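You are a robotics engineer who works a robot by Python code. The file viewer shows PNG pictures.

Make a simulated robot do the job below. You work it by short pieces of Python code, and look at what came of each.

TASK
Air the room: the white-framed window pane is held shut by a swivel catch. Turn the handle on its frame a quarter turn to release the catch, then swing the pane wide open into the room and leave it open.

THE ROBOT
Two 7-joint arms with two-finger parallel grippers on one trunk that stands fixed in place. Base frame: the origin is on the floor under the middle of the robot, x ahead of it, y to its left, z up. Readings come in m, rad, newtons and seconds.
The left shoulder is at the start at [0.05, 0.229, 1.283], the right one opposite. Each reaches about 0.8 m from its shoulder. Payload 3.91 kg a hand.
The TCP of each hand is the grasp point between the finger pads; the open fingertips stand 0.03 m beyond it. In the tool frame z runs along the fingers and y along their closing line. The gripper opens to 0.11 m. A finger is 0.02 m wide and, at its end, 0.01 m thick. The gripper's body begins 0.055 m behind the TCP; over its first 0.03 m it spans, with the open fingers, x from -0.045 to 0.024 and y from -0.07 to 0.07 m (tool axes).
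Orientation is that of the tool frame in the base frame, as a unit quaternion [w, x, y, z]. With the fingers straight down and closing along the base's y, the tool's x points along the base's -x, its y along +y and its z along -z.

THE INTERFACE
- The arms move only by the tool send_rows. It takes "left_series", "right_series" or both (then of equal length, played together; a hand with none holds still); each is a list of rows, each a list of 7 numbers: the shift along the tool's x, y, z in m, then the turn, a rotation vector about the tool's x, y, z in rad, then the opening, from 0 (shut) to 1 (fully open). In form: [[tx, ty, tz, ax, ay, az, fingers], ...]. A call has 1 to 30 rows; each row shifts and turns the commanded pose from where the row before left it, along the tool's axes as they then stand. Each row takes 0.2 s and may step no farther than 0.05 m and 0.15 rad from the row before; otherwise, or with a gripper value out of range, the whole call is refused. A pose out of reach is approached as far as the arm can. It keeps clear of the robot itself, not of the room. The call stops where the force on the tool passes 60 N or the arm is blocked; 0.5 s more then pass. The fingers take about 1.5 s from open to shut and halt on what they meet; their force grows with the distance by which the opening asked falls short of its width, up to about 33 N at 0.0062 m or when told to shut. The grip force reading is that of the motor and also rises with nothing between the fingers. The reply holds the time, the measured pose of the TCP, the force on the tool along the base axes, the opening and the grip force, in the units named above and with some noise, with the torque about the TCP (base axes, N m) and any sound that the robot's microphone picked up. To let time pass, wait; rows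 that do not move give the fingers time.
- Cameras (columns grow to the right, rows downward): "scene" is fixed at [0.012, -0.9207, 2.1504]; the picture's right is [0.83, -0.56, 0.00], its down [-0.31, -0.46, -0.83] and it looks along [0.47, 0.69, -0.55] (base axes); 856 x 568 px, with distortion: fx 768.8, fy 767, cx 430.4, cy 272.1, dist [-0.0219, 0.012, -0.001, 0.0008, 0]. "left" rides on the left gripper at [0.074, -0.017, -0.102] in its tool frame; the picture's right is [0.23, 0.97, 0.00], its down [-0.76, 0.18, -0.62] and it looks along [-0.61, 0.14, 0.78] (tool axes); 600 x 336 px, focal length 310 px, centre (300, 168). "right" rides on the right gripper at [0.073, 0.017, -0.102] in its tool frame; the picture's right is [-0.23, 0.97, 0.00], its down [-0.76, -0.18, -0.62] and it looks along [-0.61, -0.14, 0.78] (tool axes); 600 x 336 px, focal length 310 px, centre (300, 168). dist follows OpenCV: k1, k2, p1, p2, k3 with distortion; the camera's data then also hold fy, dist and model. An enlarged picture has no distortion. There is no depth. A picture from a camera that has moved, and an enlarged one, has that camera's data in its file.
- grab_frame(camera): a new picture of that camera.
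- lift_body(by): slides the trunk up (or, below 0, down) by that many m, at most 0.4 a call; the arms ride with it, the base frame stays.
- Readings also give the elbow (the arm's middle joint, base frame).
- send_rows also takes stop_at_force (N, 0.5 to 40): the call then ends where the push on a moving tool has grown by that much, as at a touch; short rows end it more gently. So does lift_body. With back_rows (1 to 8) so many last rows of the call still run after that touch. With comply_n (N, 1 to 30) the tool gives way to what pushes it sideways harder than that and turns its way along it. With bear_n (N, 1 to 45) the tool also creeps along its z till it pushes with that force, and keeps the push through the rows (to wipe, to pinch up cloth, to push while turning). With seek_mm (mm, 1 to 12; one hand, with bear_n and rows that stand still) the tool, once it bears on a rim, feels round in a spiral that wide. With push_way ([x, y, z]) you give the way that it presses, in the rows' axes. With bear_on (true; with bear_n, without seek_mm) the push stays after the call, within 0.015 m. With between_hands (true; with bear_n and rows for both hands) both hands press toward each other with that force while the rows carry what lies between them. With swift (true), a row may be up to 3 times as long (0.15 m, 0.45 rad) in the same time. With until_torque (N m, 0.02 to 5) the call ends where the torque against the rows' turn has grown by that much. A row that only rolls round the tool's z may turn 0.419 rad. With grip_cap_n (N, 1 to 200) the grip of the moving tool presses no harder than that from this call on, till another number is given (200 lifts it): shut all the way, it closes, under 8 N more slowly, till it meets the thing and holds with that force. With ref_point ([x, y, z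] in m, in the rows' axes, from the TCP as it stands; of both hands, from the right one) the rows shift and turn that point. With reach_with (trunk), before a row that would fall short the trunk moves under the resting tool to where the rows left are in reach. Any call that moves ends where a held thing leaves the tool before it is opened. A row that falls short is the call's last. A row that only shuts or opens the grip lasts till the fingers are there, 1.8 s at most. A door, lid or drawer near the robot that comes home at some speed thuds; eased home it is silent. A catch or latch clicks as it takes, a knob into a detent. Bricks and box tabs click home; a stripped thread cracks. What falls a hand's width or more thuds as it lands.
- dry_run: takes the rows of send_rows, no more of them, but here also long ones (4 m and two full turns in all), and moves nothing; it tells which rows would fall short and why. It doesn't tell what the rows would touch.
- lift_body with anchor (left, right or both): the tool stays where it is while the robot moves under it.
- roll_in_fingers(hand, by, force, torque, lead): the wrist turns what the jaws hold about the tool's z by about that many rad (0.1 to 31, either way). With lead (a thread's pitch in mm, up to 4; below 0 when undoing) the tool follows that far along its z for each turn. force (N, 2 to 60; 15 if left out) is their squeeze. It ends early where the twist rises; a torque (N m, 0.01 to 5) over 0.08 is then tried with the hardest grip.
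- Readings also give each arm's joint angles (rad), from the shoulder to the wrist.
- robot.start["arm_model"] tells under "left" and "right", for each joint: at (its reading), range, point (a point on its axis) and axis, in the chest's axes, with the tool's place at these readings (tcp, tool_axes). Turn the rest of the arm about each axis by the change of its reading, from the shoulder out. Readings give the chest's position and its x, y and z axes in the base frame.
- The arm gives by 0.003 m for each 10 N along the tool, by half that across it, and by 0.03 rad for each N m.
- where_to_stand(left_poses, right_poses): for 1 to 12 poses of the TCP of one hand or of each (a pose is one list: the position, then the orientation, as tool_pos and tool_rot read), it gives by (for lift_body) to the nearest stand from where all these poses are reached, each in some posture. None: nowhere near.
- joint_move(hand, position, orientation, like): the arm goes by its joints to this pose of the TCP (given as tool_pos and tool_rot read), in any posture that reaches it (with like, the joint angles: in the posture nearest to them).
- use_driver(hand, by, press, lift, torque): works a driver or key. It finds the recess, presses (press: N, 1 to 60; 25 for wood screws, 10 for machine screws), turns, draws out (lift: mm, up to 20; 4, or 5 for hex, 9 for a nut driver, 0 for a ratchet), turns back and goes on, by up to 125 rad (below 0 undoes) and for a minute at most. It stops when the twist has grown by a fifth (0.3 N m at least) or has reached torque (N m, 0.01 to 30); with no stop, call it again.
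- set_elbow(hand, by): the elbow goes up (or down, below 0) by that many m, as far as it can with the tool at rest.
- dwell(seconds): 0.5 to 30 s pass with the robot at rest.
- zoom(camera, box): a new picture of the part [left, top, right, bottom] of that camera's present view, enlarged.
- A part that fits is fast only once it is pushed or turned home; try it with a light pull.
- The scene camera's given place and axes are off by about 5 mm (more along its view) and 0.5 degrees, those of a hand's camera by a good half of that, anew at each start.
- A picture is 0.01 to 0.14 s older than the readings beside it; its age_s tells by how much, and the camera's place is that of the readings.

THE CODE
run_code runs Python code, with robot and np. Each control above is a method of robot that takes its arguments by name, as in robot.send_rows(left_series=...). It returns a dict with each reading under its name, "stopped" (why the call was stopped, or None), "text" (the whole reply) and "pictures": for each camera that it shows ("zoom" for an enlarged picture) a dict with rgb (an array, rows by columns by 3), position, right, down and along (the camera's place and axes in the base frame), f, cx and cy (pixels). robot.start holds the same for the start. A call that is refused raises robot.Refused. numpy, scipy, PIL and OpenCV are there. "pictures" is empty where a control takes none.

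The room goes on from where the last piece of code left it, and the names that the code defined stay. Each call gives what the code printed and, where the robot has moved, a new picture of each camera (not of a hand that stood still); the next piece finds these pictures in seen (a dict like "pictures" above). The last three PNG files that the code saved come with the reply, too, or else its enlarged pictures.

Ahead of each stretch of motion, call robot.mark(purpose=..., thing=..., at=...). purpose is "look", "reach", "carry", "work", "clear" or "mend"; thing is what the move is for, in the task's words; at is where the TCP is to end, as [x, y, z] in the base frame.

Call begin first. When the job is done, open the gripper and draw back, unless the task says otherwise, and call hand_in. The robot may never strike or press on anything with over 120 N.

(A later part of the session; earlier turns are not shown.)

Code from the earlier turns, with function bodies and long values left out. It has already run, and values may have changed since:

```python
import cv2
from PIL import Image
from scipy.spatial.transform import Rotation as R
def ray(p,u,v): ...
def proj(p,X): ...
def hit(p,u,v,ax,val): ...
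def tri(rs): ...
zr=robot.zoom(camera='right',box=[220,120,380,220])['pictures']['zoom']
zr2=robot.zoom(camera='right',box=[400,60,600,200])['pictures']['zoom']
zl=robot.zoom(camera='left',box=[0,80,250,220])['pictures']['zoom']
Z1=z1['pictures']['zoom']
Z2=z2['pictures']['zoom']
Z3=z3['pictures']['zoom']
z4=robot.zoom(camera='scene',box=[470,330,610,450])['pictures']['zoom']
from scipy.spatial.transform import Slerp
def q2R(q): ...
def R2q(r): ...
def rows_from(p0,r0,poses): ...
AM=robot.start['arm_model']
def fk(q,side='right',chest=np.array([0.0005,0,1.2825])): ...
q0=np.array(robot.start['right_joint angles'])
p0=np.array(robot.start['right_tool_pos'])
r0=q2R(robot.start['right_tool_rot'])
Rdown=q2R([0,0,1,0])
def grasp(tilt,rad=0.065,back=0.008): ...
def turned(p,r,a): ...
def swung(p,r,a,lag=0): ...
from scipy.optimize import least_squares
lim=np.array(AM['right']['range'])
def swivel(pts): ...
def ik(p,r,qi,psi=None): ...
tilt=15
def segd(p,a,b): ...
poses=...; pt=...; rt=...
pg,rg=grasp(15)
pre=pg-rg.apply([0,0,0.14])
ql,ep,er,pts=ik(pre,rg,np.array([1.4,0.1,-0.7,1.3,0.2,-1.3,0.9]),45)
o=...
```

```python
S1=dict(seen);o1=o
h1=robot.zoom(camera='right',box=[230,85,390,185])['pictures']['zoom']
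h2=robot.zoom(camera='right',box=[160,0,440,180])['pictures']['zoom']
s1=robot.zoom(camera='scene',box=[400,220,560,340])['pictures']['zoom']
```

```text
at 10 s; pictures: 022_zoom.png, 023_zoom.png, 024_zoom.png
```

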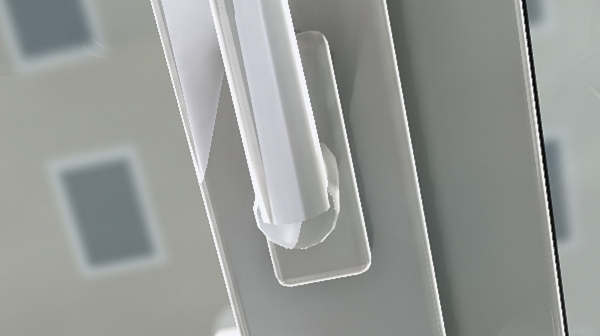

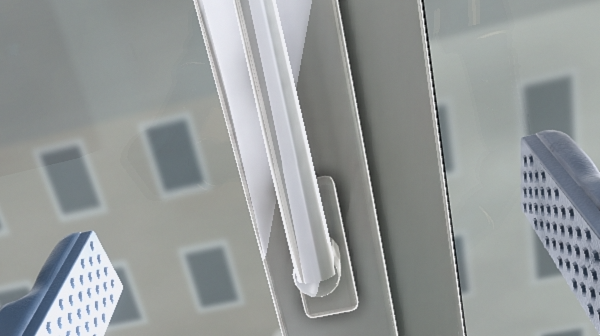

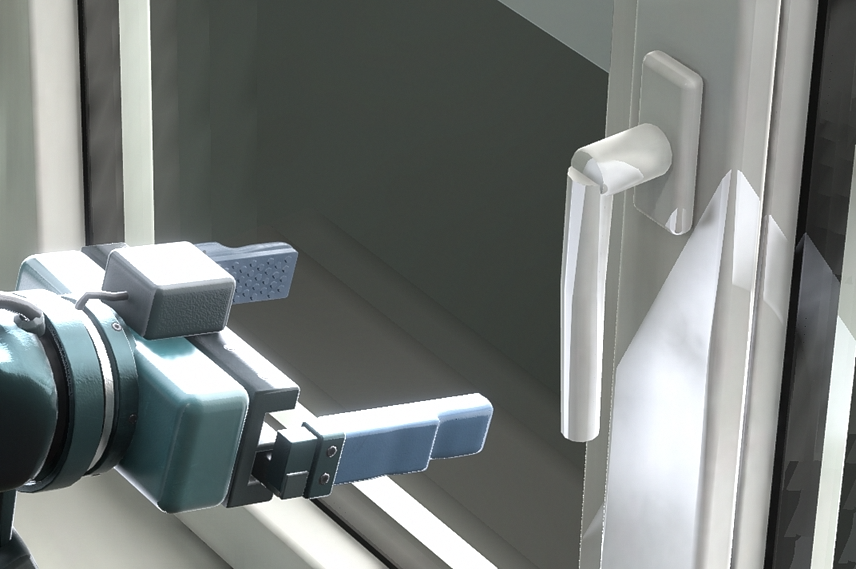

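```python
p1=np.array(o1['right_tool_pos']);r1=q2R(o1['right_tool_rot'])
def T(v): return p1+r1.apply(v)
obs_s=[([-0.01,0.055,0.03],(298,252)),([0.01,0.055,0.03],(288,297)),([-0.01,-0.065,0.03],(493,405)),([0.01,-0.065,0.03],(481,452))]
obs_h=[([0.01,0.055,0.03],(521,137)),([-0.01,0.055,0.03],(523,207)),([0.01,-0.055,0.03],(93,231)),([-0.01,-0.055,0.03],(124,289))]
for v,uv in obs_s: print('s',proj(s1,T(v)),uv)
for v,uv in obs_h: print('h',proj(h2,T(v)),uv)
ds=np.mean([proj(s1,T(v))-uv for v,uv in obs_s],0);dh=np.mean([proj(h2,T(v))-uv for v,uv in obs_h],0)
print(ds,ds/s1['f'],dh,dh/h2['f'])
for ks,kh in ((0,0),(1,0),(1,0.7)):
    a=ks*ds*Z1['f']/s1['f'];b=kh*dh*h1['f']/h2['f']
    print(ks,kh)
    for n,us,uh in (('neck end',(351,219),(294,213)),('plate top L',(408,100),(371,270)),('plate top R',(459,131),(279,289)),('plate bot L',(397,252),(324,29))):
        X,e=tri([ray(Z1,*(np.array(us)+a)),ray(h1,*(np.array(uh)+b))]);print('  ',n,X,np.round(e,4))
        if n=='neck end': N=X
    for n,us in (('lever top',(351,228)),('lever mid',(347,335)),('lever tip',(344,480)),('neck base',(417,195))):
        print('  ',n,hit(Z1,*(np.array(us)+a),1,N[1]))
    print('   lever edges',hit(h2,*(np.array([236,0])+b),0,N[0]),hit(h2,*(np.array([277,0])+b),0,N[0]),hit(h2,*(np.array([299,280])+b),0,N[0]),hit(h2,*(np.array([335,275])+b),0,N[0]))
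```

```text
s [271.9811 251.2418] (298, 252)
s [260.1942 297.2041] (288, 297)
s [464.3342 404.0767] (493, 405)
s [450.6066 451.9732] (481, 452)
h [522.2059 147.0495] (521, 137)
h [521.7996 219.3155] (523, 207)
h [ 95.0569 238.172 ] (93, 231)
h [126.0733 296.9332] (124, 289)
[-28.221   -0.3761] [-0.0078 -0.0001] [1.0339 9.3676] [0.0018 0.0162]
0 0
   neck end [ 0.7814 -0.0459  1.4181] [0.0011 0.0011]
   plate top L [ 0.8173 -0.0319  1.452 ] [0.0018 0.0018]
   plate top R [ 0.8181 -0.0601  1.4527] [0.0023 0.0023]
   plate bot L [ 0.8195 -0.031   1.3816] [0.0011 0.0011]
   lever top [ 0.7826 -0.0459  1.4126]
   lever mid [ 0.7844 -0.0459  1.363 ]
   lever tip [ 0.7883 -0.0459  1.292 ]
   neck base [ 0.8147 -0.0459  1.416 ]
   lever edges [ 0.7814 -0.0511  1.3039] [ 0.7814 -0.0359  1.3074] [ 0.7814 -0.0527  1.4188] [ 0.7814 -0.0362  1.4197]
1 0
   neck end [ 0.7723 -0.0429  1.417 ] [0.0018 0.0018]
   plate top L [ 0.8085 -0.0292  1.4507] [0.0015 0.0015]
   plate top R [ 0.8095 -0.0569  1.4512] [0.0007 0.0007]
   plate bot L [ 0.8088 -0.0287  1.3816] [0.0016 0.0016]
   lever top [ 0.7712 -0.0429  1.4152]
   lever mid [ 0.7727 -0.0429  1.366 ]
   lever tip [ 0.7762 -0.0429  1.2953]
   neck base [ 0.803  -0.0429  1.4187]
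   lever edges [ 0.7723 -0.0499  1.3049] [ 0.7723 -0.0353  1.3083] [ 0.7723 -0.0514  1.4156] [ 0.7723 -0.0356  1.4165]
1 0.7
   neck end [ 0.7709 -0.0437  1.4189] [0.0009 0.0009]
   plate top L [ 0.8066 -0.0302  1.4528] [0.0004 0.0004]
   plate top R [ 0.8077 -0.0578  1.4533] [0.0004 0.0004]
   plate bot L [ 0.8074 -0.0296  1.3837] [0.0006 0.0006]
   lever top [ 0.7705 -0.0437  1.4159]
   lever mid [ 0.772  -0.0437  1.3667]
   lever tip [ 0.7755 -0.0437  1.2961]
   neck base [ 0.8023 -0.0437  1.4194]
   lever edges [ 0.7709 -0.0502  1.3089] [ 0.7709 -0.0356  1.3123] [ 0.7709 -0.0519  1.4206] [ 0.7709 -0.036   1.4215]
at 10 s; pictures: none, as the robot has not moved
```

```python
def cam_adj(p,w,t):
    c=dict(p);Q=R.from_rotvec(w)
    for k in ('right','down','along'): c[k]=Q.apply(p[k])
    c['position']=np.array(p['position'])+t;return c
rl0=q2R(robot.start['left_tool_rot'])
feats={'neck':[('s',Z1,(351,219)),('h',h1,(294,213))],'pTL':[('s',Z1,(408,100)),('h',h1,(371,270))],'pTR':[('s',Z1,(459,131)),('h',h1,(279,289))],'pBL':[('s',Z1,(397,252)),('h',h1,(324,29))],
'jR':[('s',Z2,(295,453)),('r',zr,(287,205))],'jRt':[('s',Z2,(310,375)),('r',zr,(288,255))],'hb':[('s',Z2,(392,500)),('r',zr,(203,246))],'jL':[('s',z4,(387,423)),('r',zr2,(198,232)),('l',zl,(539,265))]}
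def adj(k,p,x):
    if k=='s': return cam_adj(p,x[0:3],x[3:6])
    if k=='h': return cam_adj(p,r1.apply(x[6:9]),r1.apply(x[9:12]))
    if k=='r': return cam_adj(p,r0.apply(x[6:9]),r0.apply(x[9:12]))
    return cam_adj(p,rl0.apply(x[12:15]),rl0.apply(x[15:18]))
names=list(feats)
X0=np.concatenate([tri([ray(p,*uv) for k,p,uv in feats[n]])[0] for n in names])
def res(x):
    e=list(x[:19]/np.array([.006]*3+[.005]*3+[.004]*3+[.002]*3+[.004]*3+[.002]*3+[.001]))
    X=x[19:].reshape(-1,3)
    for n,Xi in zip(names,X):
        for k,p,uv in feats[n]:
            c=adj(k,p,x);e+=list((proj(c,Xi)-uv)/p['f']*np.linalg.norm(Xi-c['position'])/0.0015)
    for k,p,obs in (('s',s1,obs_s),('h',h2,obs_h)):
        for v,uv in obs:
            Xi=T(np.array(v)+[0,0,x[18]]);c=adj(k,p,x);e+=list((proj(c,Xi)-uv)/p['f']*np.linalg.norm(Xi-c['position'])/0.001)
    e.append((X[4][2]-X[7][2])/0.001);e.append((X[7][0]-X[2][0]-0.009)/0.003);e.append((X[4][0]-X[7][0])/0.005)
    return e
sol=least_squares(res,np.concatenate([np.zeros(19),X0]));xb=sol.x
print(sol.cost,xb[:19]);
for n,Xi in zip(names,xb[19:].reshape(-1,3)): print(n,Xi)
XB=dict(zip(names,xb[19:].reshape(-1,3)))
print('upper hinge',hit(adj('s',Z3,xb),650,185,0,XB['hb'][0]),'low top',hit(adj('s',Z2,xb),422,390,0,XB['hb'][0]))
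for n,us in (('lever top',(351,228)),('lever mid',(347,335)),('lever tip',(344,480))): print(n,hit(adj('s',Z1,xb),*us,1,XB['neck'][1]))
piv=np.array([0.774,-0.0437,1.419]);hinge=np.array([XB['hb'][0],XB['hb'][1],0])
pg,rg=grasp(15,0.065,0.006)
for lagmax in (0,15):
    poses=[(pg,rg,0.5)]
    for a in (30,60,90): poses.append((*turned(pg,rg,a),0.15))
    pt,rt=turned(pg,rg,90)
    for a in range(5,91,5): poses.append((*swung(pt,rt,a,lagmax*max(0,a-45)/45),0.15))
    print(lagmax,robot.dry_run(right_series=rows_from(p1,r1,poses))['text'])
```

```text
6.276610330142244 [ 0.0048  0.0076  0.001  -0.0005  0.0031 -0.0005  0.0021 -0.0007  0.0022
 -0.0021  0.0003 -0.0007 -0.0009 -0.004  -0.0013 -0.0009  0.0004 -0.0008
  0.0001]
neck [ 0.7712 -0.044   1.4182]
pTL [ 0.8072 -0.0306  1.4517]
pTR [ 0.8087 -0.058   1.4522]
pBL [ 0.8075 -0.03    1.3829]
jR [ 0.822  -0.4201  1.0159]
jRt [ 0.8228 -0.4177  1.0731]
hb [ 0.8148 -0.4831  1.0532]
jL [ 0.8199 -0.0734  1.0161]
upper hinge [ 0.8148 -0.4812  1.8933] low top [ 0.8148 -0.4823  1.135 ]
lever top [ 0.7708 -0.044   1.415 ]
lever mid [ 0.7721 -0.044   1.366 ]
lever tip [ 0.7751 -0.044   1.2957]
0 right hand would fall short: row 22 (row 22: joint 6 at its end (1 is at the shoulder); short by 0.007 m and 0.017 rad; another posture of the arm reaches the last pose; with reach_with the robot looks for a place from which the rows are in reach)
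15 every row is in reach
at 10 s; pictures: scene
```

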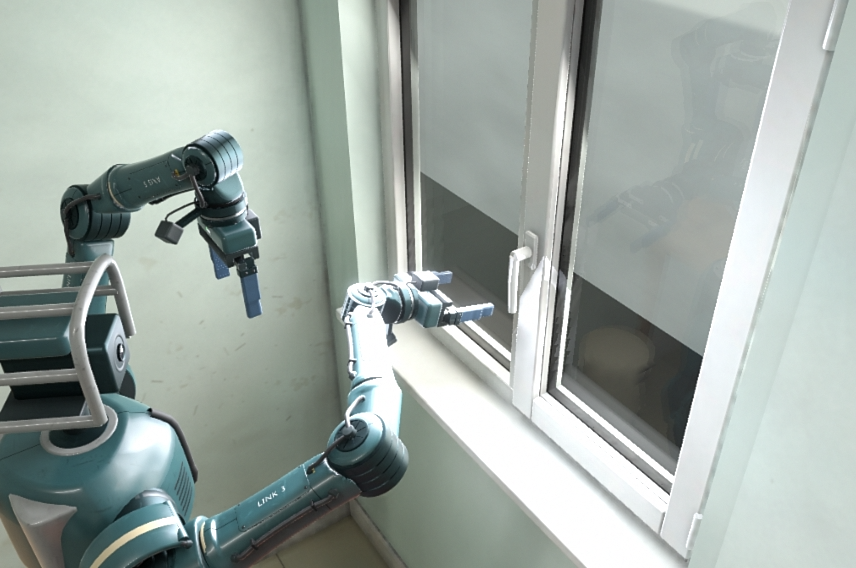

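```python
piv=np.array([0.773,-0.044,1.418]);hinge=np.array([0.814,-0.4825,0])
pg,rg=grasp(20,0.065,0.004)
poses=[(pg,rg,0.5)]
for a in (30,60,90): poses.append((*turned(pg,rg,a),0.15))
pt,rt=turned(pg,rg,90)
for a in range(5,91,5): poses.append((*swung(pt,rt,a),0.15))
d=robot.dry_run(right_series=rows_from(p1,r1,poses))['text'];print(d)
def line(pa,ra,ga,pb,rb,gb,n):
    sl=Slerp([0,1],R.concatenate([ra,rb]));out=[]
    for i in range(1,n+1):
        s=i/n;s=s*s*(3-2*s);out.append((pa+(pb-pa)*s,sl(s),ga+(gb-ga)*s))
    return out
def show(o):
    print('t',o['time'],'stopped',o['stopped'])
    for k in o:
        if k.startswith('right') or 'sound' in k or 'heard' in k: print(' ',k,o[k])
    extra=[k for k in o if not k.startswith(('left','right','chest','trunk')) and k not in ('time','stopped','text','pictures')]
    for k in extra: print(' ',k,o[k])
if 'every row' in d:
    robot.mark(purpose='reach',thing='window handle',at=list(map(float,pg)))
    o=robot.send_rows(right_series=rows_from(p1,r1,line(p1,r1,1,pg,rg,0.4,9)))
    show(o);print(pg,R2q(rg))
```

```text
every row is in reach
t 11.9 stopped None
  right_tool_pos [0.7671, -0.047, 1.3558]
  right_tool_rot [0.578, 0.0, 0.816, 0.001]
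  right_wrist_force [-0.2, -0.5, -0.8]
  right_wrist_torque [0.0, 0.02, -0.01]
  right_finger_gap 0.0428
  right_gripper_force 0.1
  right_joint angles [1.859, 0.038, -1.684, 0.728, 0.894, -0.838, 1.016]
  right_elbow [0.3491, -0.2189, 1.3714]
  right joints allow a turn about the tool's z of [2.793, -4.014]
[ 0.7692 -0.044   1.3544] [np.float64(0.5735764363510462), np.float64(0.0), np.float64(0.8191520442889919), np.float64(0.0)]
at 12 s; pictures: scene, right
```

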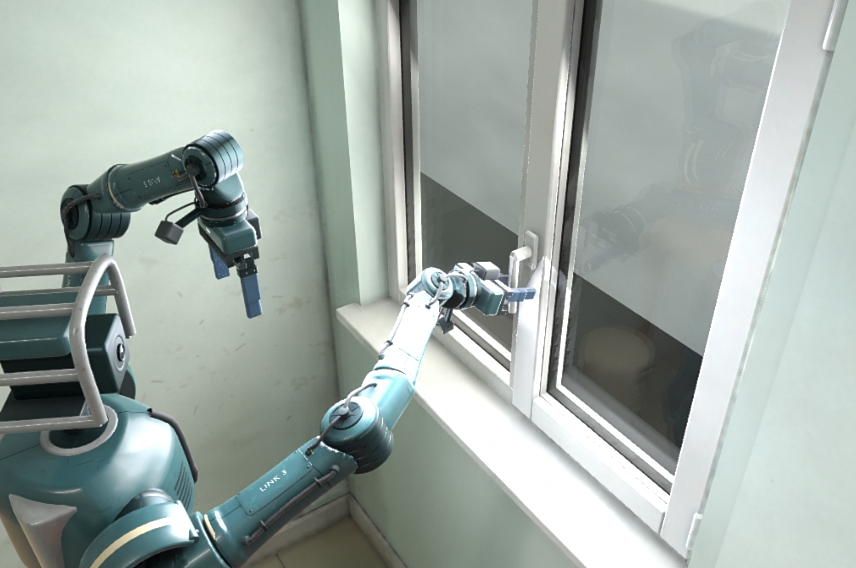

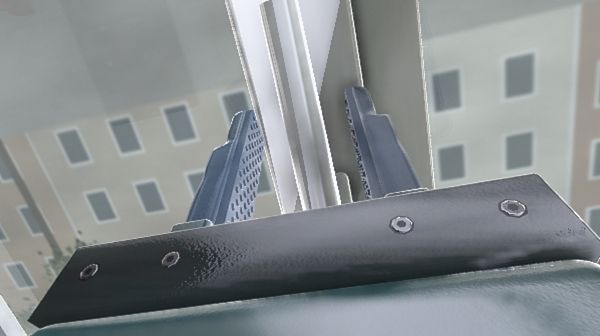

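```python
o2=o;S2=dict(seen)
h3=robot.zoom(camera='right',box=[130,0,490,220])['pictures']['zoom']
s2=robot.zoom(camera='scene',box=[440,220,580,330])['pictures']['zoom']
p2=np.array(o2['right_tool_pos']);r2=q2R(o2['right_tool_rot'])
c=cam_adj(S2['right'],r2.apply(xb[6:9]),r2.apply(xb[9:12]))
print(S2['right']['position'],p2+r2.apply([0.073,0.017,-0.102]))
for uv in ((260,5),(298,2),(302,208),(340,203)): print(hit(c,*uv,0,0.773))
```

```text
[ 0.6471 -0.0297  1.3211] [ 0.6466 -0.0301  1.3208]
[ 0.773  -0.0497  1.3003]
[ 0.773  -0.0358  1.3025]
[ 0.773  -0.0522  1.384 ]
[ 0.773  -0.0349  1.3846]
at 12 s; pictures: 031_zoom.png, 032_zoom.png
```

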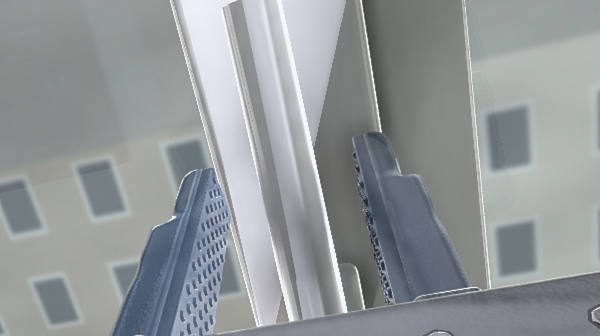

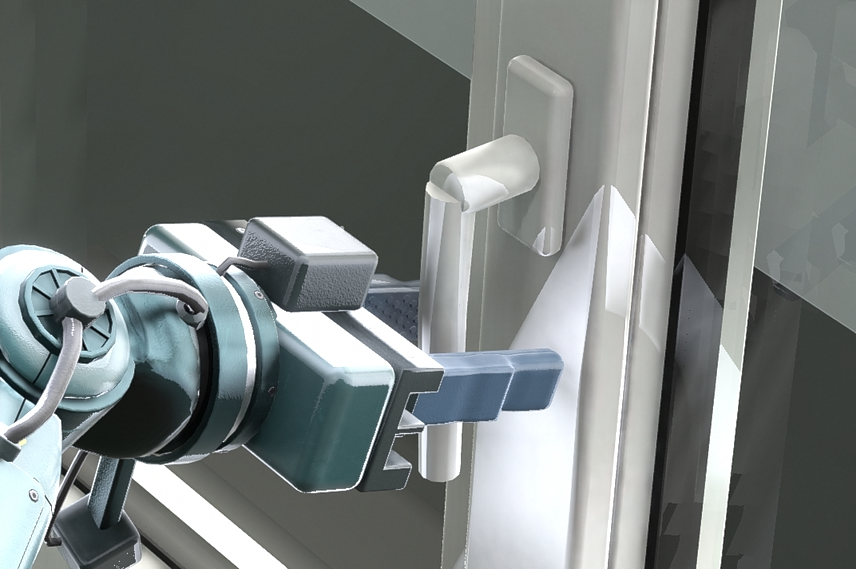

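```python
def apply_rows(p,r,rows):
    p=np.array(p,float)
    for w in rows:
        p=p+r.apply(w[:3]);r=r*R.from_rotvec(w[3:6])
    return p,r
r15=R.from_euler('y',-75,degrees=True)*Rdown
pc,rc=apply_rows(pre,r15,rows_from(p1,r1,line(p1,r1,1,pg,rg,0.4,9)))
print('cmd',pc,R2q(rc))
piv=np.array([0.773,-0.0436,1.418])
pg=np.array([0.7692,-0.043,1.3544])
robot.mark(purpose='reach',thing='window handle',at=list(map(float,pg)))
o=robot.send_rows(right_series=rows_from(pc,rc,[(pg,rg,0.28),(pg,rg,0.0),(pg,rg,0.0)]))
pc,rc=pg,rg
show(o)
```

```text
cmd [ 0.7681 -0.0453  1.3548] [np.float64(0.5755395934190672), np.float64(0.001042419542612434), np.float64(0.8177726929645927), np.float64(-0.0009552015233007567)]
t 12.8 stopped None
  right_tool_pos [0.7696, -0.0443, 1.3539]
  right_tool_rot [0.574, -0.001, 0.819, -0.001]
  right_wrist_force [0.3, 0.8, 1.1]
  right_mean force [0.35, 0.43, 0.71]
  right_wrist_torque [-0.01, 0.02, 0.01]
  right_finger_gap 0.017
  right_gripper_force 33.2
  right_joint angles [1.855, 0.021, -1.677, 0.695, 0.909, -0.836, 0.99]
  right_elbow [0.3482, -0.2148, 1.3706]
  right joints allow a turn about the tool's z of [2.269, -4.014]
at 13 s; pictures: scene, right
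```

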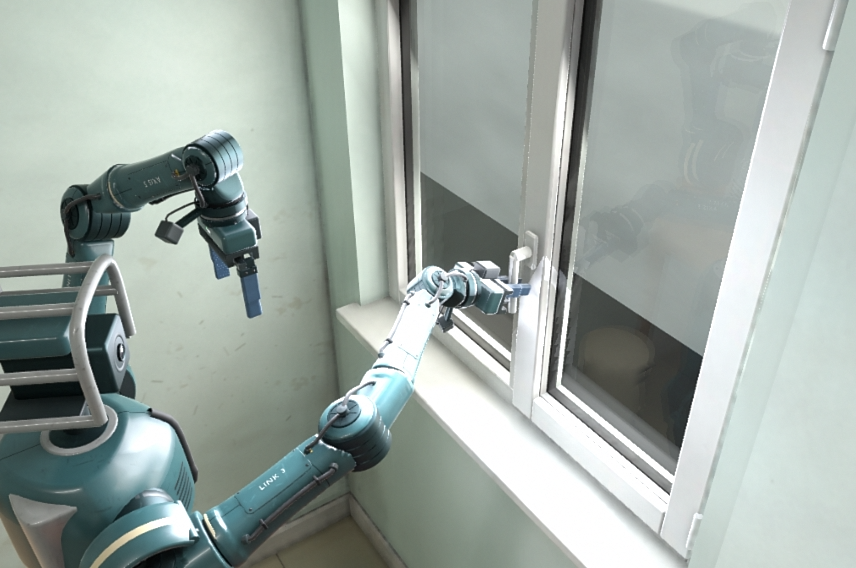

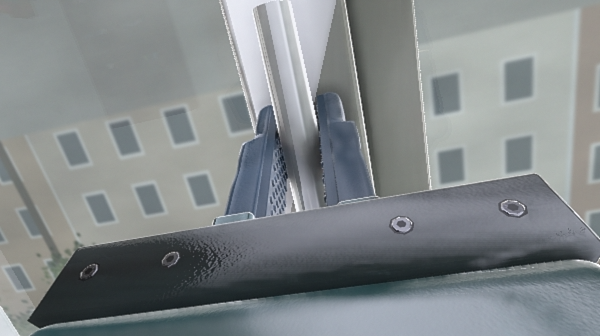

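```python
poses=[(*turned(pg,rg,a),0.0) for a in np.linspace(5,90,18)]
robot.mark(purpose='work',thing='window handle',at=list(map(float,poses[-1][0])))
o=robot.send_rows(right_series=rows_from(pc,rc,poses),stop_at_force=20)
print(o['text'])
print('turned',np.degrees((q2R(o['right_tool_rot'])*rg.inv()).as_rotvec()),poses[-1][0])
```

```text
time: 14.5
left_tool_pos: [0.2884, 0.0113, 1.5275]
left_tool_rot: [0.0, 0.0, 1.0, -0.001]
left_wrist_force: [-0.1, 0.5, 0.4]
left_wrist_torque: [-0.05, -0.03, -0.01]
left_finger_gap: 0.1102
left_gripper_force: 0.0
left_joint angles: [2.798, 0.101, -1.855, 1.093, -0.398, 2.011, -2.051]
left_elbow: [0.1598, 0.2405, 1.5724]
right_tool_pos: [0.7684, -0.0441, 1.3576]
right_tool_rot: [0.574, -0.077, 0.811, -0.087]
right_wrist_force: [2.9, 5.1, 0.4]
right_wrist_torque: [0.89, 0.09, 0.06]
right_finger_gap: 0.0219
right_gripper_force: 32.9
right_joint angles: [1.883, -0.002, -1.752, 0.688, 0.915, -0.86, 0.831]
right_elbow: [0.3471, -0.2066, 1.3738]
right joints allow a turn about the tool's z of: [2.443, -3.84]
trunk travel left (down, up): [-0.503, 0.0]
chest position: [0.0009, 0.0018, 1.2833]
chest axes: [[1.0, 0.0, -0.0003], [0.0, 1.0, -0.0015], [0.0003, 0.0015, 1.0]]
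stopped in row 5 (right hand): the force on the tool changed by as much as was asked; the commanded pose now lies on the row's line, as far along as the tool got
turned [-13.2529  -0.5767   1.5125] [ 0.7692 -0.1072  1.4174]
at 14 s; pictures: scene, right
```

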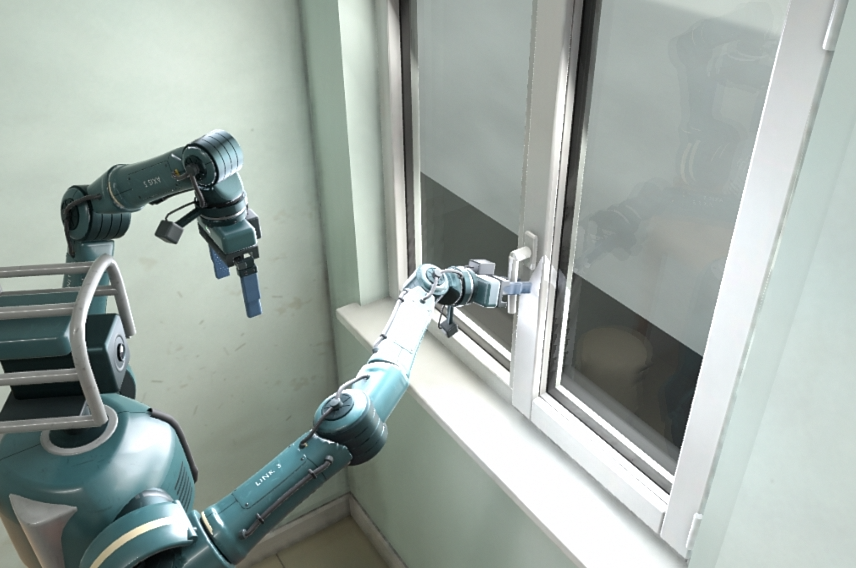

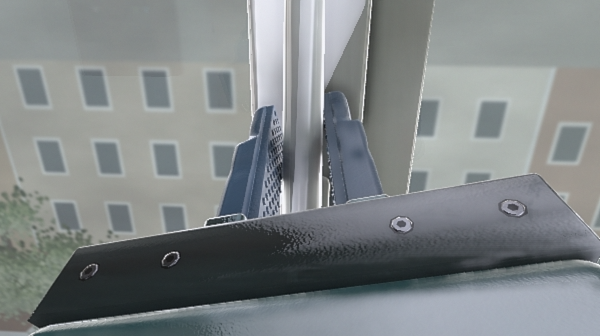

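```python
pm=np.array(o['right_tool_pos']);rm=q2R(o['right_tool_rot'])
pc=pm-np.array(o['right_wrist_force'])*np.array([0.0003,0.00025,0.00015]);rc=R.from_rotvec(-0.03*np.array(o['right_wrist_torque']))*rm
pg=np.array([0.7692,-0.0436,1.356])
poses=line(pc,rc,0,pg,rg,0,3)
robot.mark(purpose='work',thing='window handle',at=list(map(float,turned(pg,rg,-90)[0])))
o=robot.send_rows(right_series=rows_from(pc,rc,poses));show(o)
pm=np.array(o['right_tool_pos']);rm=q2R(o['right_tool_rot'])
print('off',pm-pg,np.degrees((rm*rg.inv()).as_rotvec()))
if np.linalg.norm(o['right_wrist_force'])<12:
    pc=pm-np.array(o['right_wrist_force'])*np.array([0.0003,0.00015,0.00015]);rc=R.from_rotvec(-0.03*np.array(o['right_wrist_torque']))*rm
    poses=[(*turned(pg,rg,-a),0.0) for a in np.linspace(5,30,6)]
    o=robot.send_rows(right_series=rows_from(pc,rc,poses),stop_at_force=20);show(o)
    print('turned',np.degrees((q2R(o['right_tool_rot'])*rg.inv()).as_rotvec()),poses[-1][0])
    print(o['text'].splitlines()[-1])
```

```text
t 15.3 stopped None
  right_tool_pos [0.7689, -0.0442, 1.3572]
  right_tool_rot [0.572, 0.001, 0.82, -0.002]
  right_wrist_force [-1.6, 1.8, -0.7]
  right_wrist_torque [-0.28, 0.0, -0.05]
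  right_finger_gap 0.0169
  right_gripper_force 33.0
  right_joint angles [1.861, 0.016, -1.674, 0.686, 0.922, -0.845, 0.977]
  right_elbow [0.3475, -0.2136, 1.3708]
  right joints allow a turn about the tool's z of [2.269, -4.014]
off [-0.0003 -0.0006  0.0012] [-0.122   0.2038 -0.2254]
t 16.9 stopped stopped in row 5 (right hand): the force on the tool changed by as much as was asked; the commanded pose now lies on the row's line, as far along as the tool got
  right_tool_pos [0.7697, -0.0456, 1.3584]
  right_tool_rot [0.568, 0.074, 0.816, 0.074]
  right_wrist_force [-3.2, -2.5, 1.2]
  right_wrist_torque [-0.77, -0.08, 0.03]
  right_finger_gap 0.0211
  right_gripper_force 32.9
  right_joint angles [1.85, 0.028, -1.639, 0.688, 0.932, -0.815, 1.141]
  right_elbow [0.349, -0.2188, 1.3661]
  right joints allow a turn about the tool's z of [2.094, -4.189]
  stopped in row 5 (right hand) the force on the tool changed by as much as was asked; the commanded pose now lies on the row's line, as far along as the tool got
turned [11.8351  0.3169 -2.0868] [ 0.7692 -0.0126  1.3643]
stopped in row 5 (right hand): the force on the tool changed by as much as was asked; the commanded pose now lies on the row's line, as far along as the tool got
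at 17 s; pictures: scene, right, left
```

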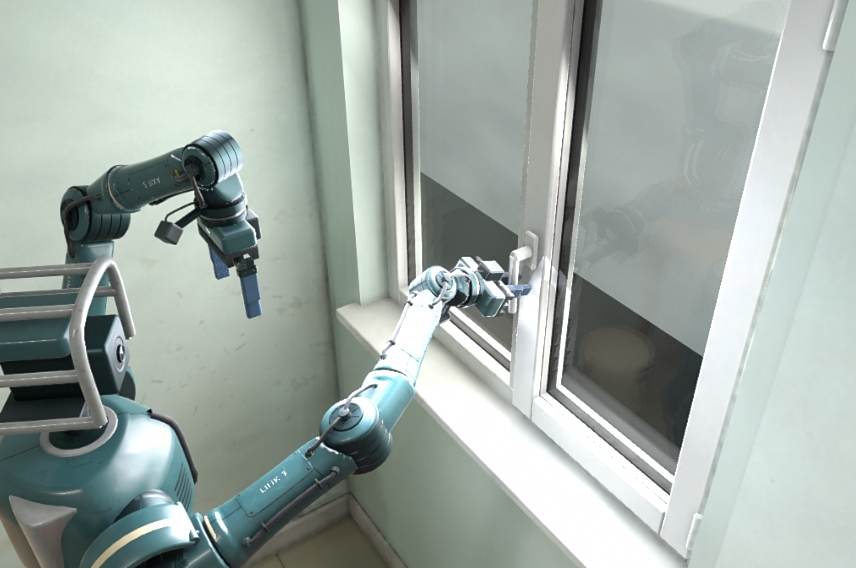

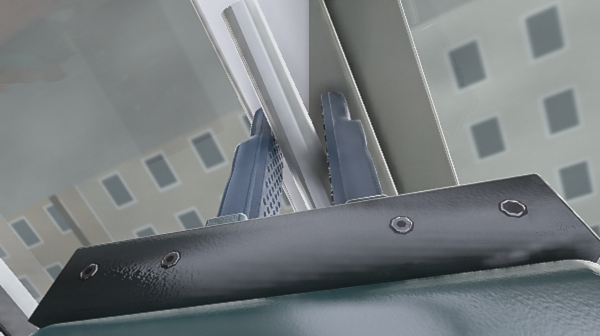

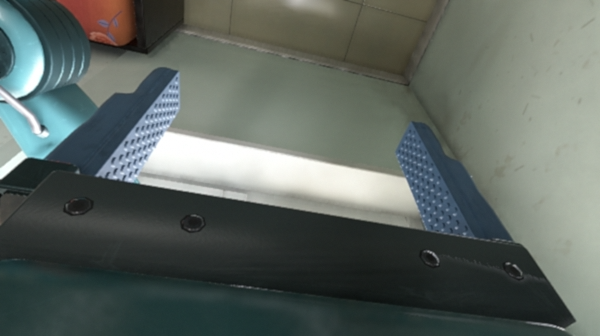

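```python
o4=o;S4=dict(seen)
print(o['chest position'],o['chest axes'])
import os;print(sorted(os.listdir('.')))
s3=robot.zoom(camera='scene',box=[440,220,580,330])['pictures']['zoom']
h4=robot.zoom(camera='right',box=[130,0,490,220])['pictures']['zoom']
```

```text
[-0.0003, -0.0005, 1.2828] [[1.0, 0.0, 0.0004], [0.0, 1.0, 0.0011], [-0.0004, -0.0011, 1.0]]
['.link', '.mark', '.new', '.shown', 'now.json', 'pics', 'printed.txt']
at 17 s; pictures: 040_zoom.png, 041_zoom.png
```

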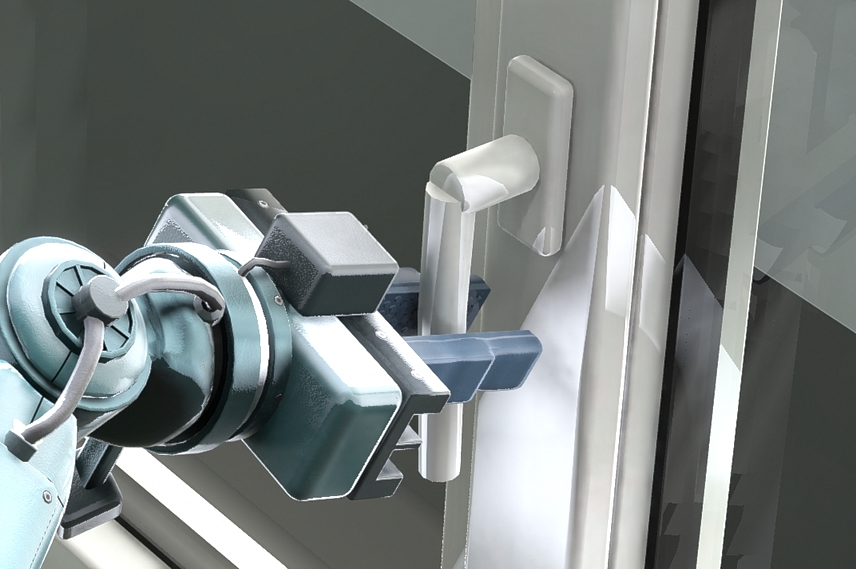

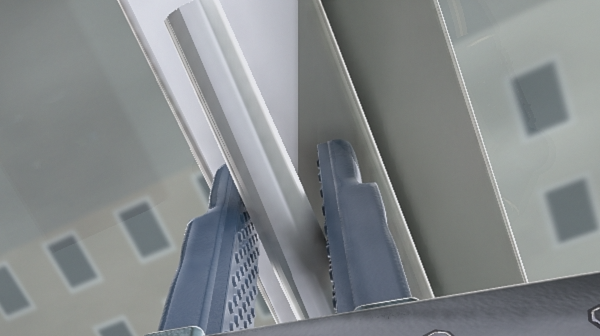

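```python
fs=sorted(os.listdir('pics'));print(fs)
sc=[f for f in fs if 'scene' in f and f.endswith('png')][-4:]
ims=[np.array(Image.open('pics/'+f).convert('RGB')) for f in sc]
crop=[cv2.resize(i[235:325,490:550],None,fx=6,fy=6,interpolation=cv2.INTER_CUBIC) for i in ims]
Image.fromarray(np.hstack(crop)).save('cmp.png')
for f,i in zip(sc,ims):
    g=i.astype(float).mean(2)
    print(f,g[308:312,503:521].mean(0).round(0))
a=s2['rgb'].astype(float).mean(2);b=s3['rgb'].astype(float).mean(2)
print(a[465:475,454:468].mean(0).round(0));print(b[465:475,454:468].mean(0).round(0))
```

```text
['000_left.json', '000_left.png', '000_right.json', '000_right.png', '000_scene.json', '000_scene.png', '001_left.json', '001_left.png', '001_right.json', '001_right.png', '001_scene.json', '001_scene.png', '002_zoom.json', '002_zoom.png', '003_zoom.json', '003_zoom.png', '004_zoom.json', '004_zoom.png', '005_zoom.json', '005_zoom.png', '006_zoom.json', '006_zoom.png', '007_zoom.json', '007_zoom.png', '008_zoom.json', '008_zoom.png', '009_zoom.json', '009_zoom.png', '013_left.json', '013_left.png', '013_right.json', '013_right.png', '013_scene.json', '013_scene.png', '019_left.json', '019_left.png', '019_right.json', '019_right.png', '019_scene.json', '019_scene.png', '021_left.json', '021_left.png', '021_right.json', '021_right.png', '021_scene.json', '021_scene.png', '022_zoom.json', '022_zoom.png', '023_zoom.json', '023_zoom.png', '024_zoom.json', '024_zoom.png', '027_left.json', '027_left.png', '027_right.json', '027_right.png', '027_scene.json', '027_scene.png', '030_left.json', '030_left.png', '030_right.json', '030_right.png', '030_scene.json', '030_scene.png', '031_zoom.json', '031_zoom.png', '032_zoom.json', '032_zoom.png', '034_left.json', '034_left.png', '034_right.json', '034_right.png',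 '034_scene.json', '034_scene.png', '036_left.json', '036_left.png', '036_right.json', '036_right.png', '036_scene.json', '036_scene.png', '039_left.json', '039_left.png', '039_right.json', '039_right.png', '039_scene.json', '039_scene.png', '040_zoom.json', '040_zoom.png', '041_zoom.json', '041_zoom.png']
030_scene.png [142. 121. 111. 118.  97. 171. 205. 164. 162. 175. 192. 226. 255. 197.
 108. 145. 232. 249.]
034_scene.png [137. 126. 124. 128.  96. 168. 198. 162. 161. 175. 191. 223. 255. 189.
 110. 156. 231. 248.]
036_scene.png [ 85.  85.  86.  81. 124. 236. 211. 167. 172. 183. 202. 245. 255. 144.
 119. 211. 248. 248.]
039_scene.png [118.  98.  87.  83.  95. 170. 204. 168. 167. 181. 198. 227. 254. 191.
 112. 148. 230. 247.]
[234. 243. 255. 255. 255. 228. 141. 110. 117. 116. 115. 114. 114. 115.]
[230. 239. 255. 255. 254. 227. 136. 113. 119. 118. 118. 117. 116. 117.]
at 17 s; pictures: cmp.png
```

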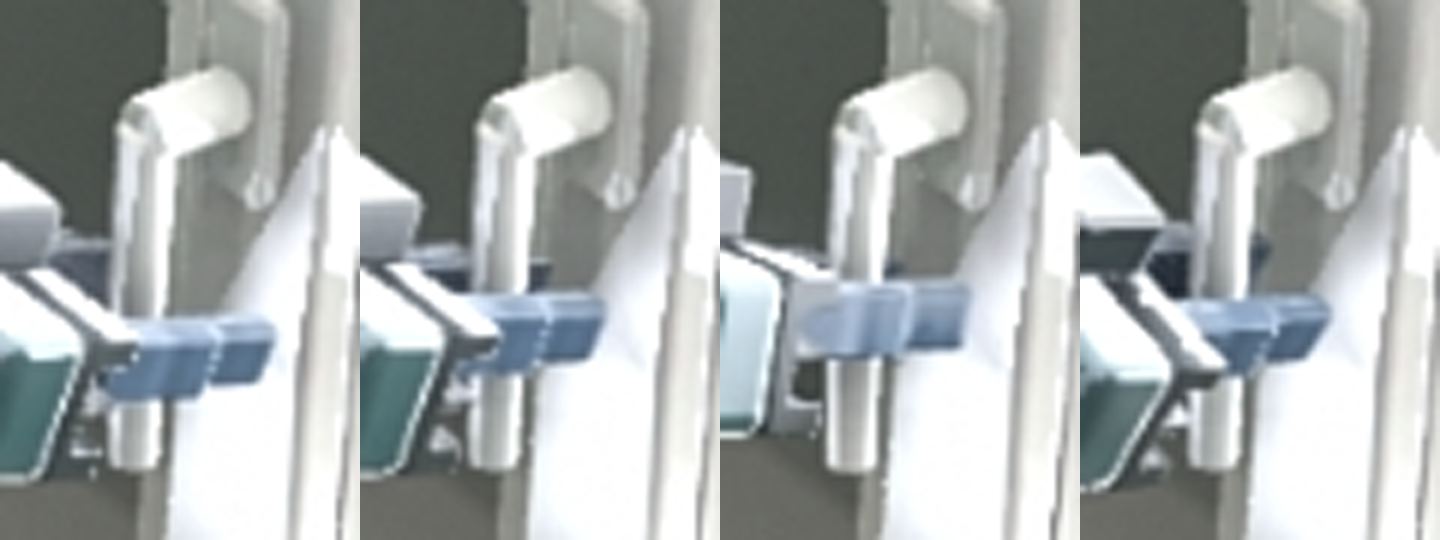

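```python
pm=np.array(o['right_tool_pos']);rm=q2R(o['right_tool_rot'])
pc=pm-np.array(o['right_wrist_force'])*np.array([0.0003,0.0004,0.00015]);rc=R.from_rotvec(-0.03*np.array(o['right_wrist_torque']))*rm
piv=np.array([0.774,-0.0445,1.418])
pg,rg=grasp(20,0.100,0.004)
pa=np.array([0.7697,-0.0445,1.358])
poses=line(pc,rc,0.33,pa,rg,0.33,3)+line(pa,rg,0.33,pg,rg,0.33,4)
robot.mark(purpose='mend',thing='window handle',at=list(map(float,pg)))
o=robot.send_rows(right_series=rows_from(pc,rc,poses));show(o)
pm=np.array(o['right_tool_pos']);rm=q2R(o['right_tool_rot'])
print('off',pm-pg,np.degrees((rm*rg.inv()).as_rotvec()))
if o['stopped'] is None and np.linalg.norm(pm-pg)<0.01:
    o=robot.send_rows(right_series=rows_from(pm,rm,[(pg,rg,0.22),(pg,rg,0.0),(pg,rg,0.0)]));show(o)
    pc,rc=pg,rg
```

```text
t 19.0 stopped None
  right_tool_pos [0.7708, -0.0401, 1.3194]
  right_tool_rot [0.575, -0.004, 0.818, 0.004]
  right_wrist_force [0.1, 0.1, -0.2]
  right_wrist_torque [-0.03, 0.01, -0.03]
  right_finger_gap 0.0365
  right_gripper_force 0.0
  right_joint angles [1.803, 0.04, -1.696, 0.756, 0.827, -0.813, 1.082]
  right_elbow [0.3509, -0.2237, 1.3524]
  right joints allow a turn about the tool's z of [2.618, -4.189]
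off [0.0006 0.0044 0.    ] [ 0.1126 -0.2094  0.6385]
t 19.9 stopped None
  right_tool_pos [0.7689, -0.0441, 1.3184]
  right_tool_rot [0.576, -0.001, 0.818, 0.002]
  right_wrist_force [0.1, 1.2, 0.9]
  right_mean force [-0.6, 1.13, -0.06]
  right_wrist_torque [0.0, 0.01, 0.01]
  right_finger_gap 0.0166
  right_gripper_force 33.1
  right_joint angles [1.803, 0.058, -1.698, 0.782, 0.815, -0.824, 1.1]
  right_elbow [0.3552, -0.2247, 1.3512]
  right joints allow a turn about the tool's z of [2.793, -4.189]
at 20 s; pictures: scene, right
```

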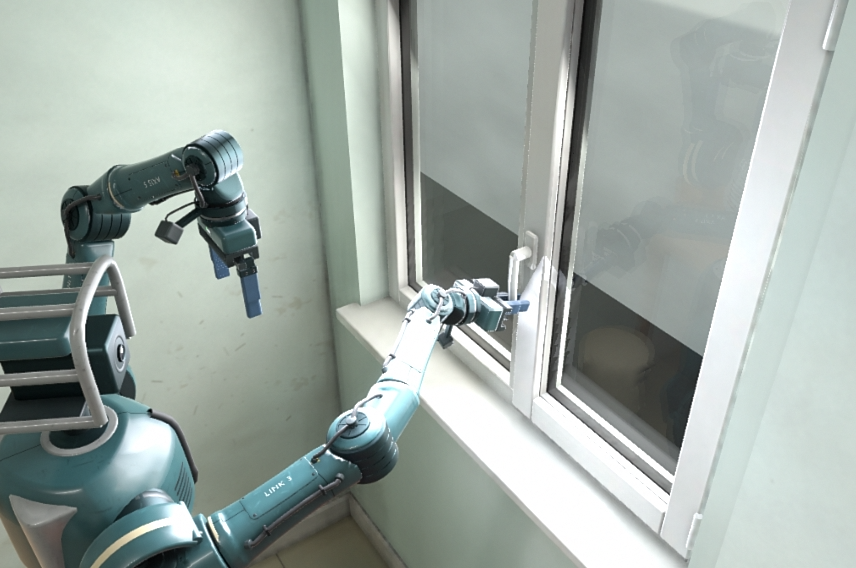

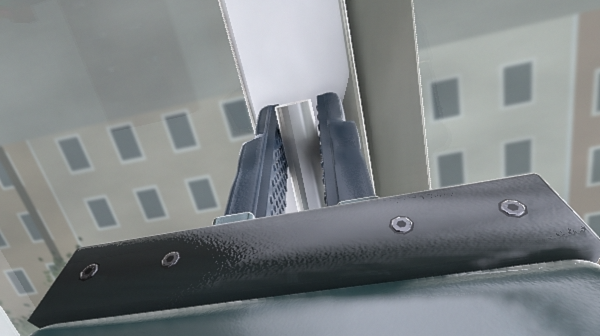

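```python
poses=[(*turned(pg,rg,a),0.0) for a in np.linspace(3,45,15)]
robot.mark(purpose='work',thing='window handle',at=list(map(float,turned(pg,rg,90)[0])))
o=robot.send_rows(right_series=rows_from(pc,rc,poses),stop_at_force=30);show(o)
pm=np.array(o['right_tool_pos']);rm=q2R(o['right_tool_rot'])
print('turned',np.degrees((rm*rg.inv()).as_rotvec()),poses[-1][0],'angle',np.degrees(np.arctan2(piv[1]-pm[1],piv[2]-pm[2])),'radius',np.linalg.norm((pm-piv)[1:]))
print(o['chest position'],o['chest axes'])
```

```text
t 23.6 stopped None
  right_tool_pos [0.7694, -0.1015, 1.3369]
  right_tool_rot [0.531, -0.221, 0.763, -0.296]
  right_wrist_force [-4.0, 14.3, -16.1]
  right_wrist_torque [0.77, 0.11, 0.02]
  right_finger_gap 0.0192
  right_gripper_force 33.1
  right_joint angles [1.922, 0.086, -1.958, 0.833, 0.819, -0.922, 0.592]
  right_elbow [0.3442, -0.2354, 1.3814]
  right joints allow a turn about the tool's z of [3.316, -3.665]
turned [-43.3239   0.3132   1.3205] [ 0.7702 -0.1142  1.3483] angle 35.10092940034945 radius 0.09912724146267762
[0.0005, 0.0017, 1.2825] [[1.0, 0.0, -0.0011], [0.0, 1.0, -0.0023], [0.0011, 0.0023, 1.0]]
at 24 s; pictures: scene, right
```

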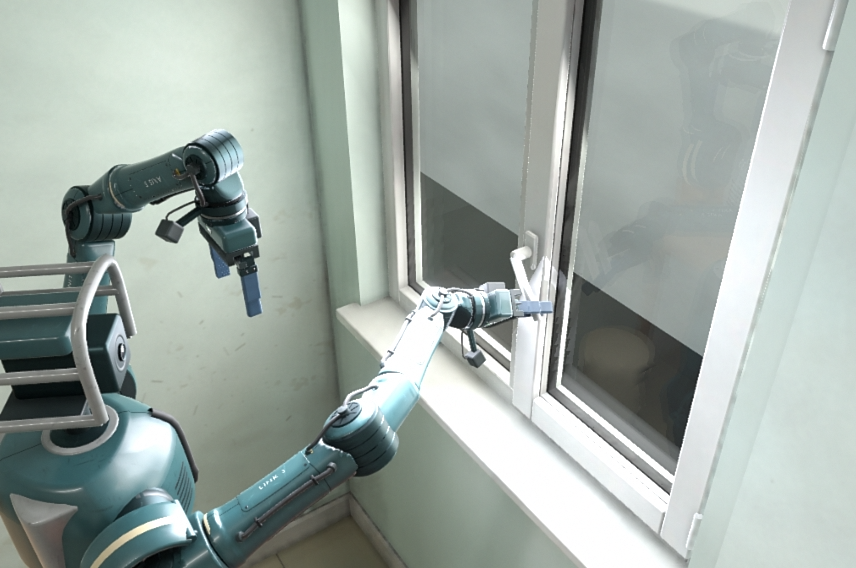

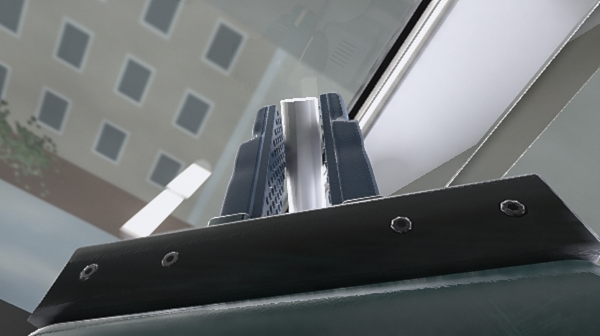

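```python
pc,rc=poses[-1][0],poses[-1][1]
def ang(o):
    pm=np.array(o['right_tool_pos']);rm=q2R(o['right_tool_rot'])
    a=np.degrees(np.arctan2(piv[1]-pm[1],piv[2]-pm[2]))
    tq=np.cross(pm-piv,o['right_wrist_force'])[0]+o['right_wrist_torque'][0]
    print('turned',np.degrees((rm*rg.inv()).as_rotvec()),'angle',a,'radius',np.linalg.norm((pm-piv)[1:]),'torque',tq);return a
poses=[(turned(pg,rg,a)[0],turned(pg,rg,b)[1],0.0) for a,b in zip(np.linspace(48,92,16),np.linspace(47.5,90,16))]
o=robot.send_rows(right_series=rows_from(pc,rc,poses),stop_at_force=25);show(o)
ang(o)
if o['stopped'] is None: pc,rc=poses[-1][0],poses[-1][1]
```

```text
t 27.1 stopped None
  right_tool_pos [0.7698, -0.1428, 1.4061]
  right_tool_rot [0.407, -0.404, 0.593, -0.565]
  right_wrist_force [-12.8, 0.8, -22.2]
  right_wrist_torque [0.67, 0.21, -0.13]
  right_finger_gap 0.0183
  right_gripper_force 32.9
  right_joint angles [2.023, 0.068, -2.131, 0.81, 0.698, -0.949, 0.035]
  right_elbow [0.3329, -0.2343, 1.4066]
  right joints allow a turn about the tool's z of [3.665, -3.142]
turned [-87.9987   0.8534   0.87  ] angle 83.09747647797856 radius 0.0990176751898367 torque 2.8617800000000004
at 27 s; pictures: scene, right, left
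```

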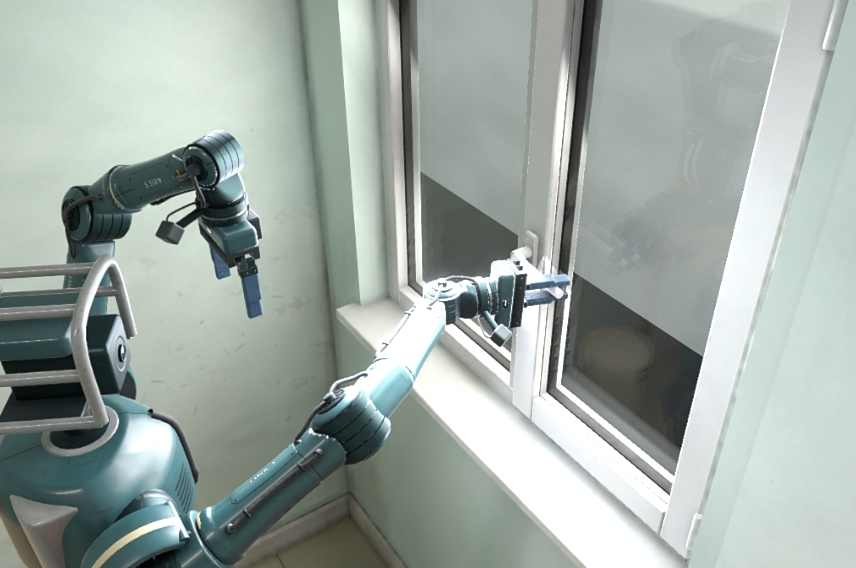

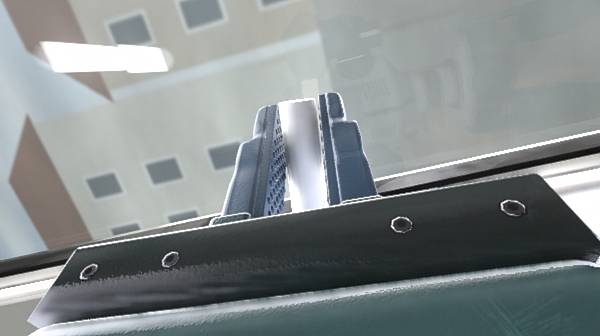

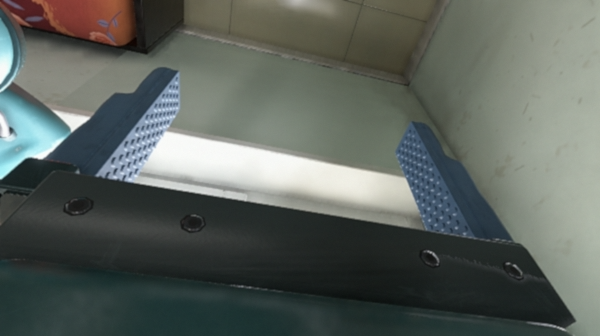

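```python
poses=[(turned(pg,rg,a)[0],turned(pg,rg,b)[1],0.0) for a,b in zip(np.linspace(93.8,99,4),np.linspace(91.5,96,4))]
o=robot.send_rows(right_series=rows_from(pc,rc,poses),stop_at_force=10);show(o)
ang(o)
if o['stopped'] is None: pc,rc=poses[-1][0],poses[-1][1]
s4=robot.zoom(camera='scene',box=[460,220,600,330])['pictures']['zoom']
im=s4['rgb'].copy();c=adj('s',s4,xb)
for a in (80,90,100):
    u=proj(c,turned(np.array([0.7751,-0.044,1.2957]),rg,a)[0]);print(a,u)
    cv2.circle(im,tuple(int(round(v)) for v in u),3,(255,0,0),-1)
u=proj(c,XB['neck']);cv2.circle(im,tuple(int(round(v)) for v in u),3,(255,0,0),-1)
Image.fromarray(im).save('lvl.png')
```

```text
t 28.4 stopped None
  right_tool_pos [0.7705, -0.1441, 1.4178]
  right_tool_rot [-0.383, 0.425, -0.562, 0.598]
  right_wrist_force [-9.7, -1.6, -22.6]
  right_wrist_torque [0.66, 0.13, -0.03]
  right_finger_gap 0.0182
  right_gripper_force 32.7
  right_joint angles [2.037, 0.059, -2.154, 0.801, 0.677, -0.944, -0.04]
  right_elbow [0.3321, -0.2318, 1.4122]
  right joints allow a turn about the tool's z of [3.84, -2.967]
turned [-94.3376   1.1078   0.6611] angle 89.88494838854609 radius 0.09960020080301044 torque 2.910640000000001
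80 [586.1312 405.4488]
90 [595.788  354.7986]
100 [597.7534 297.7141]
at 28 s; pictures: scene, right, lvl.png
```

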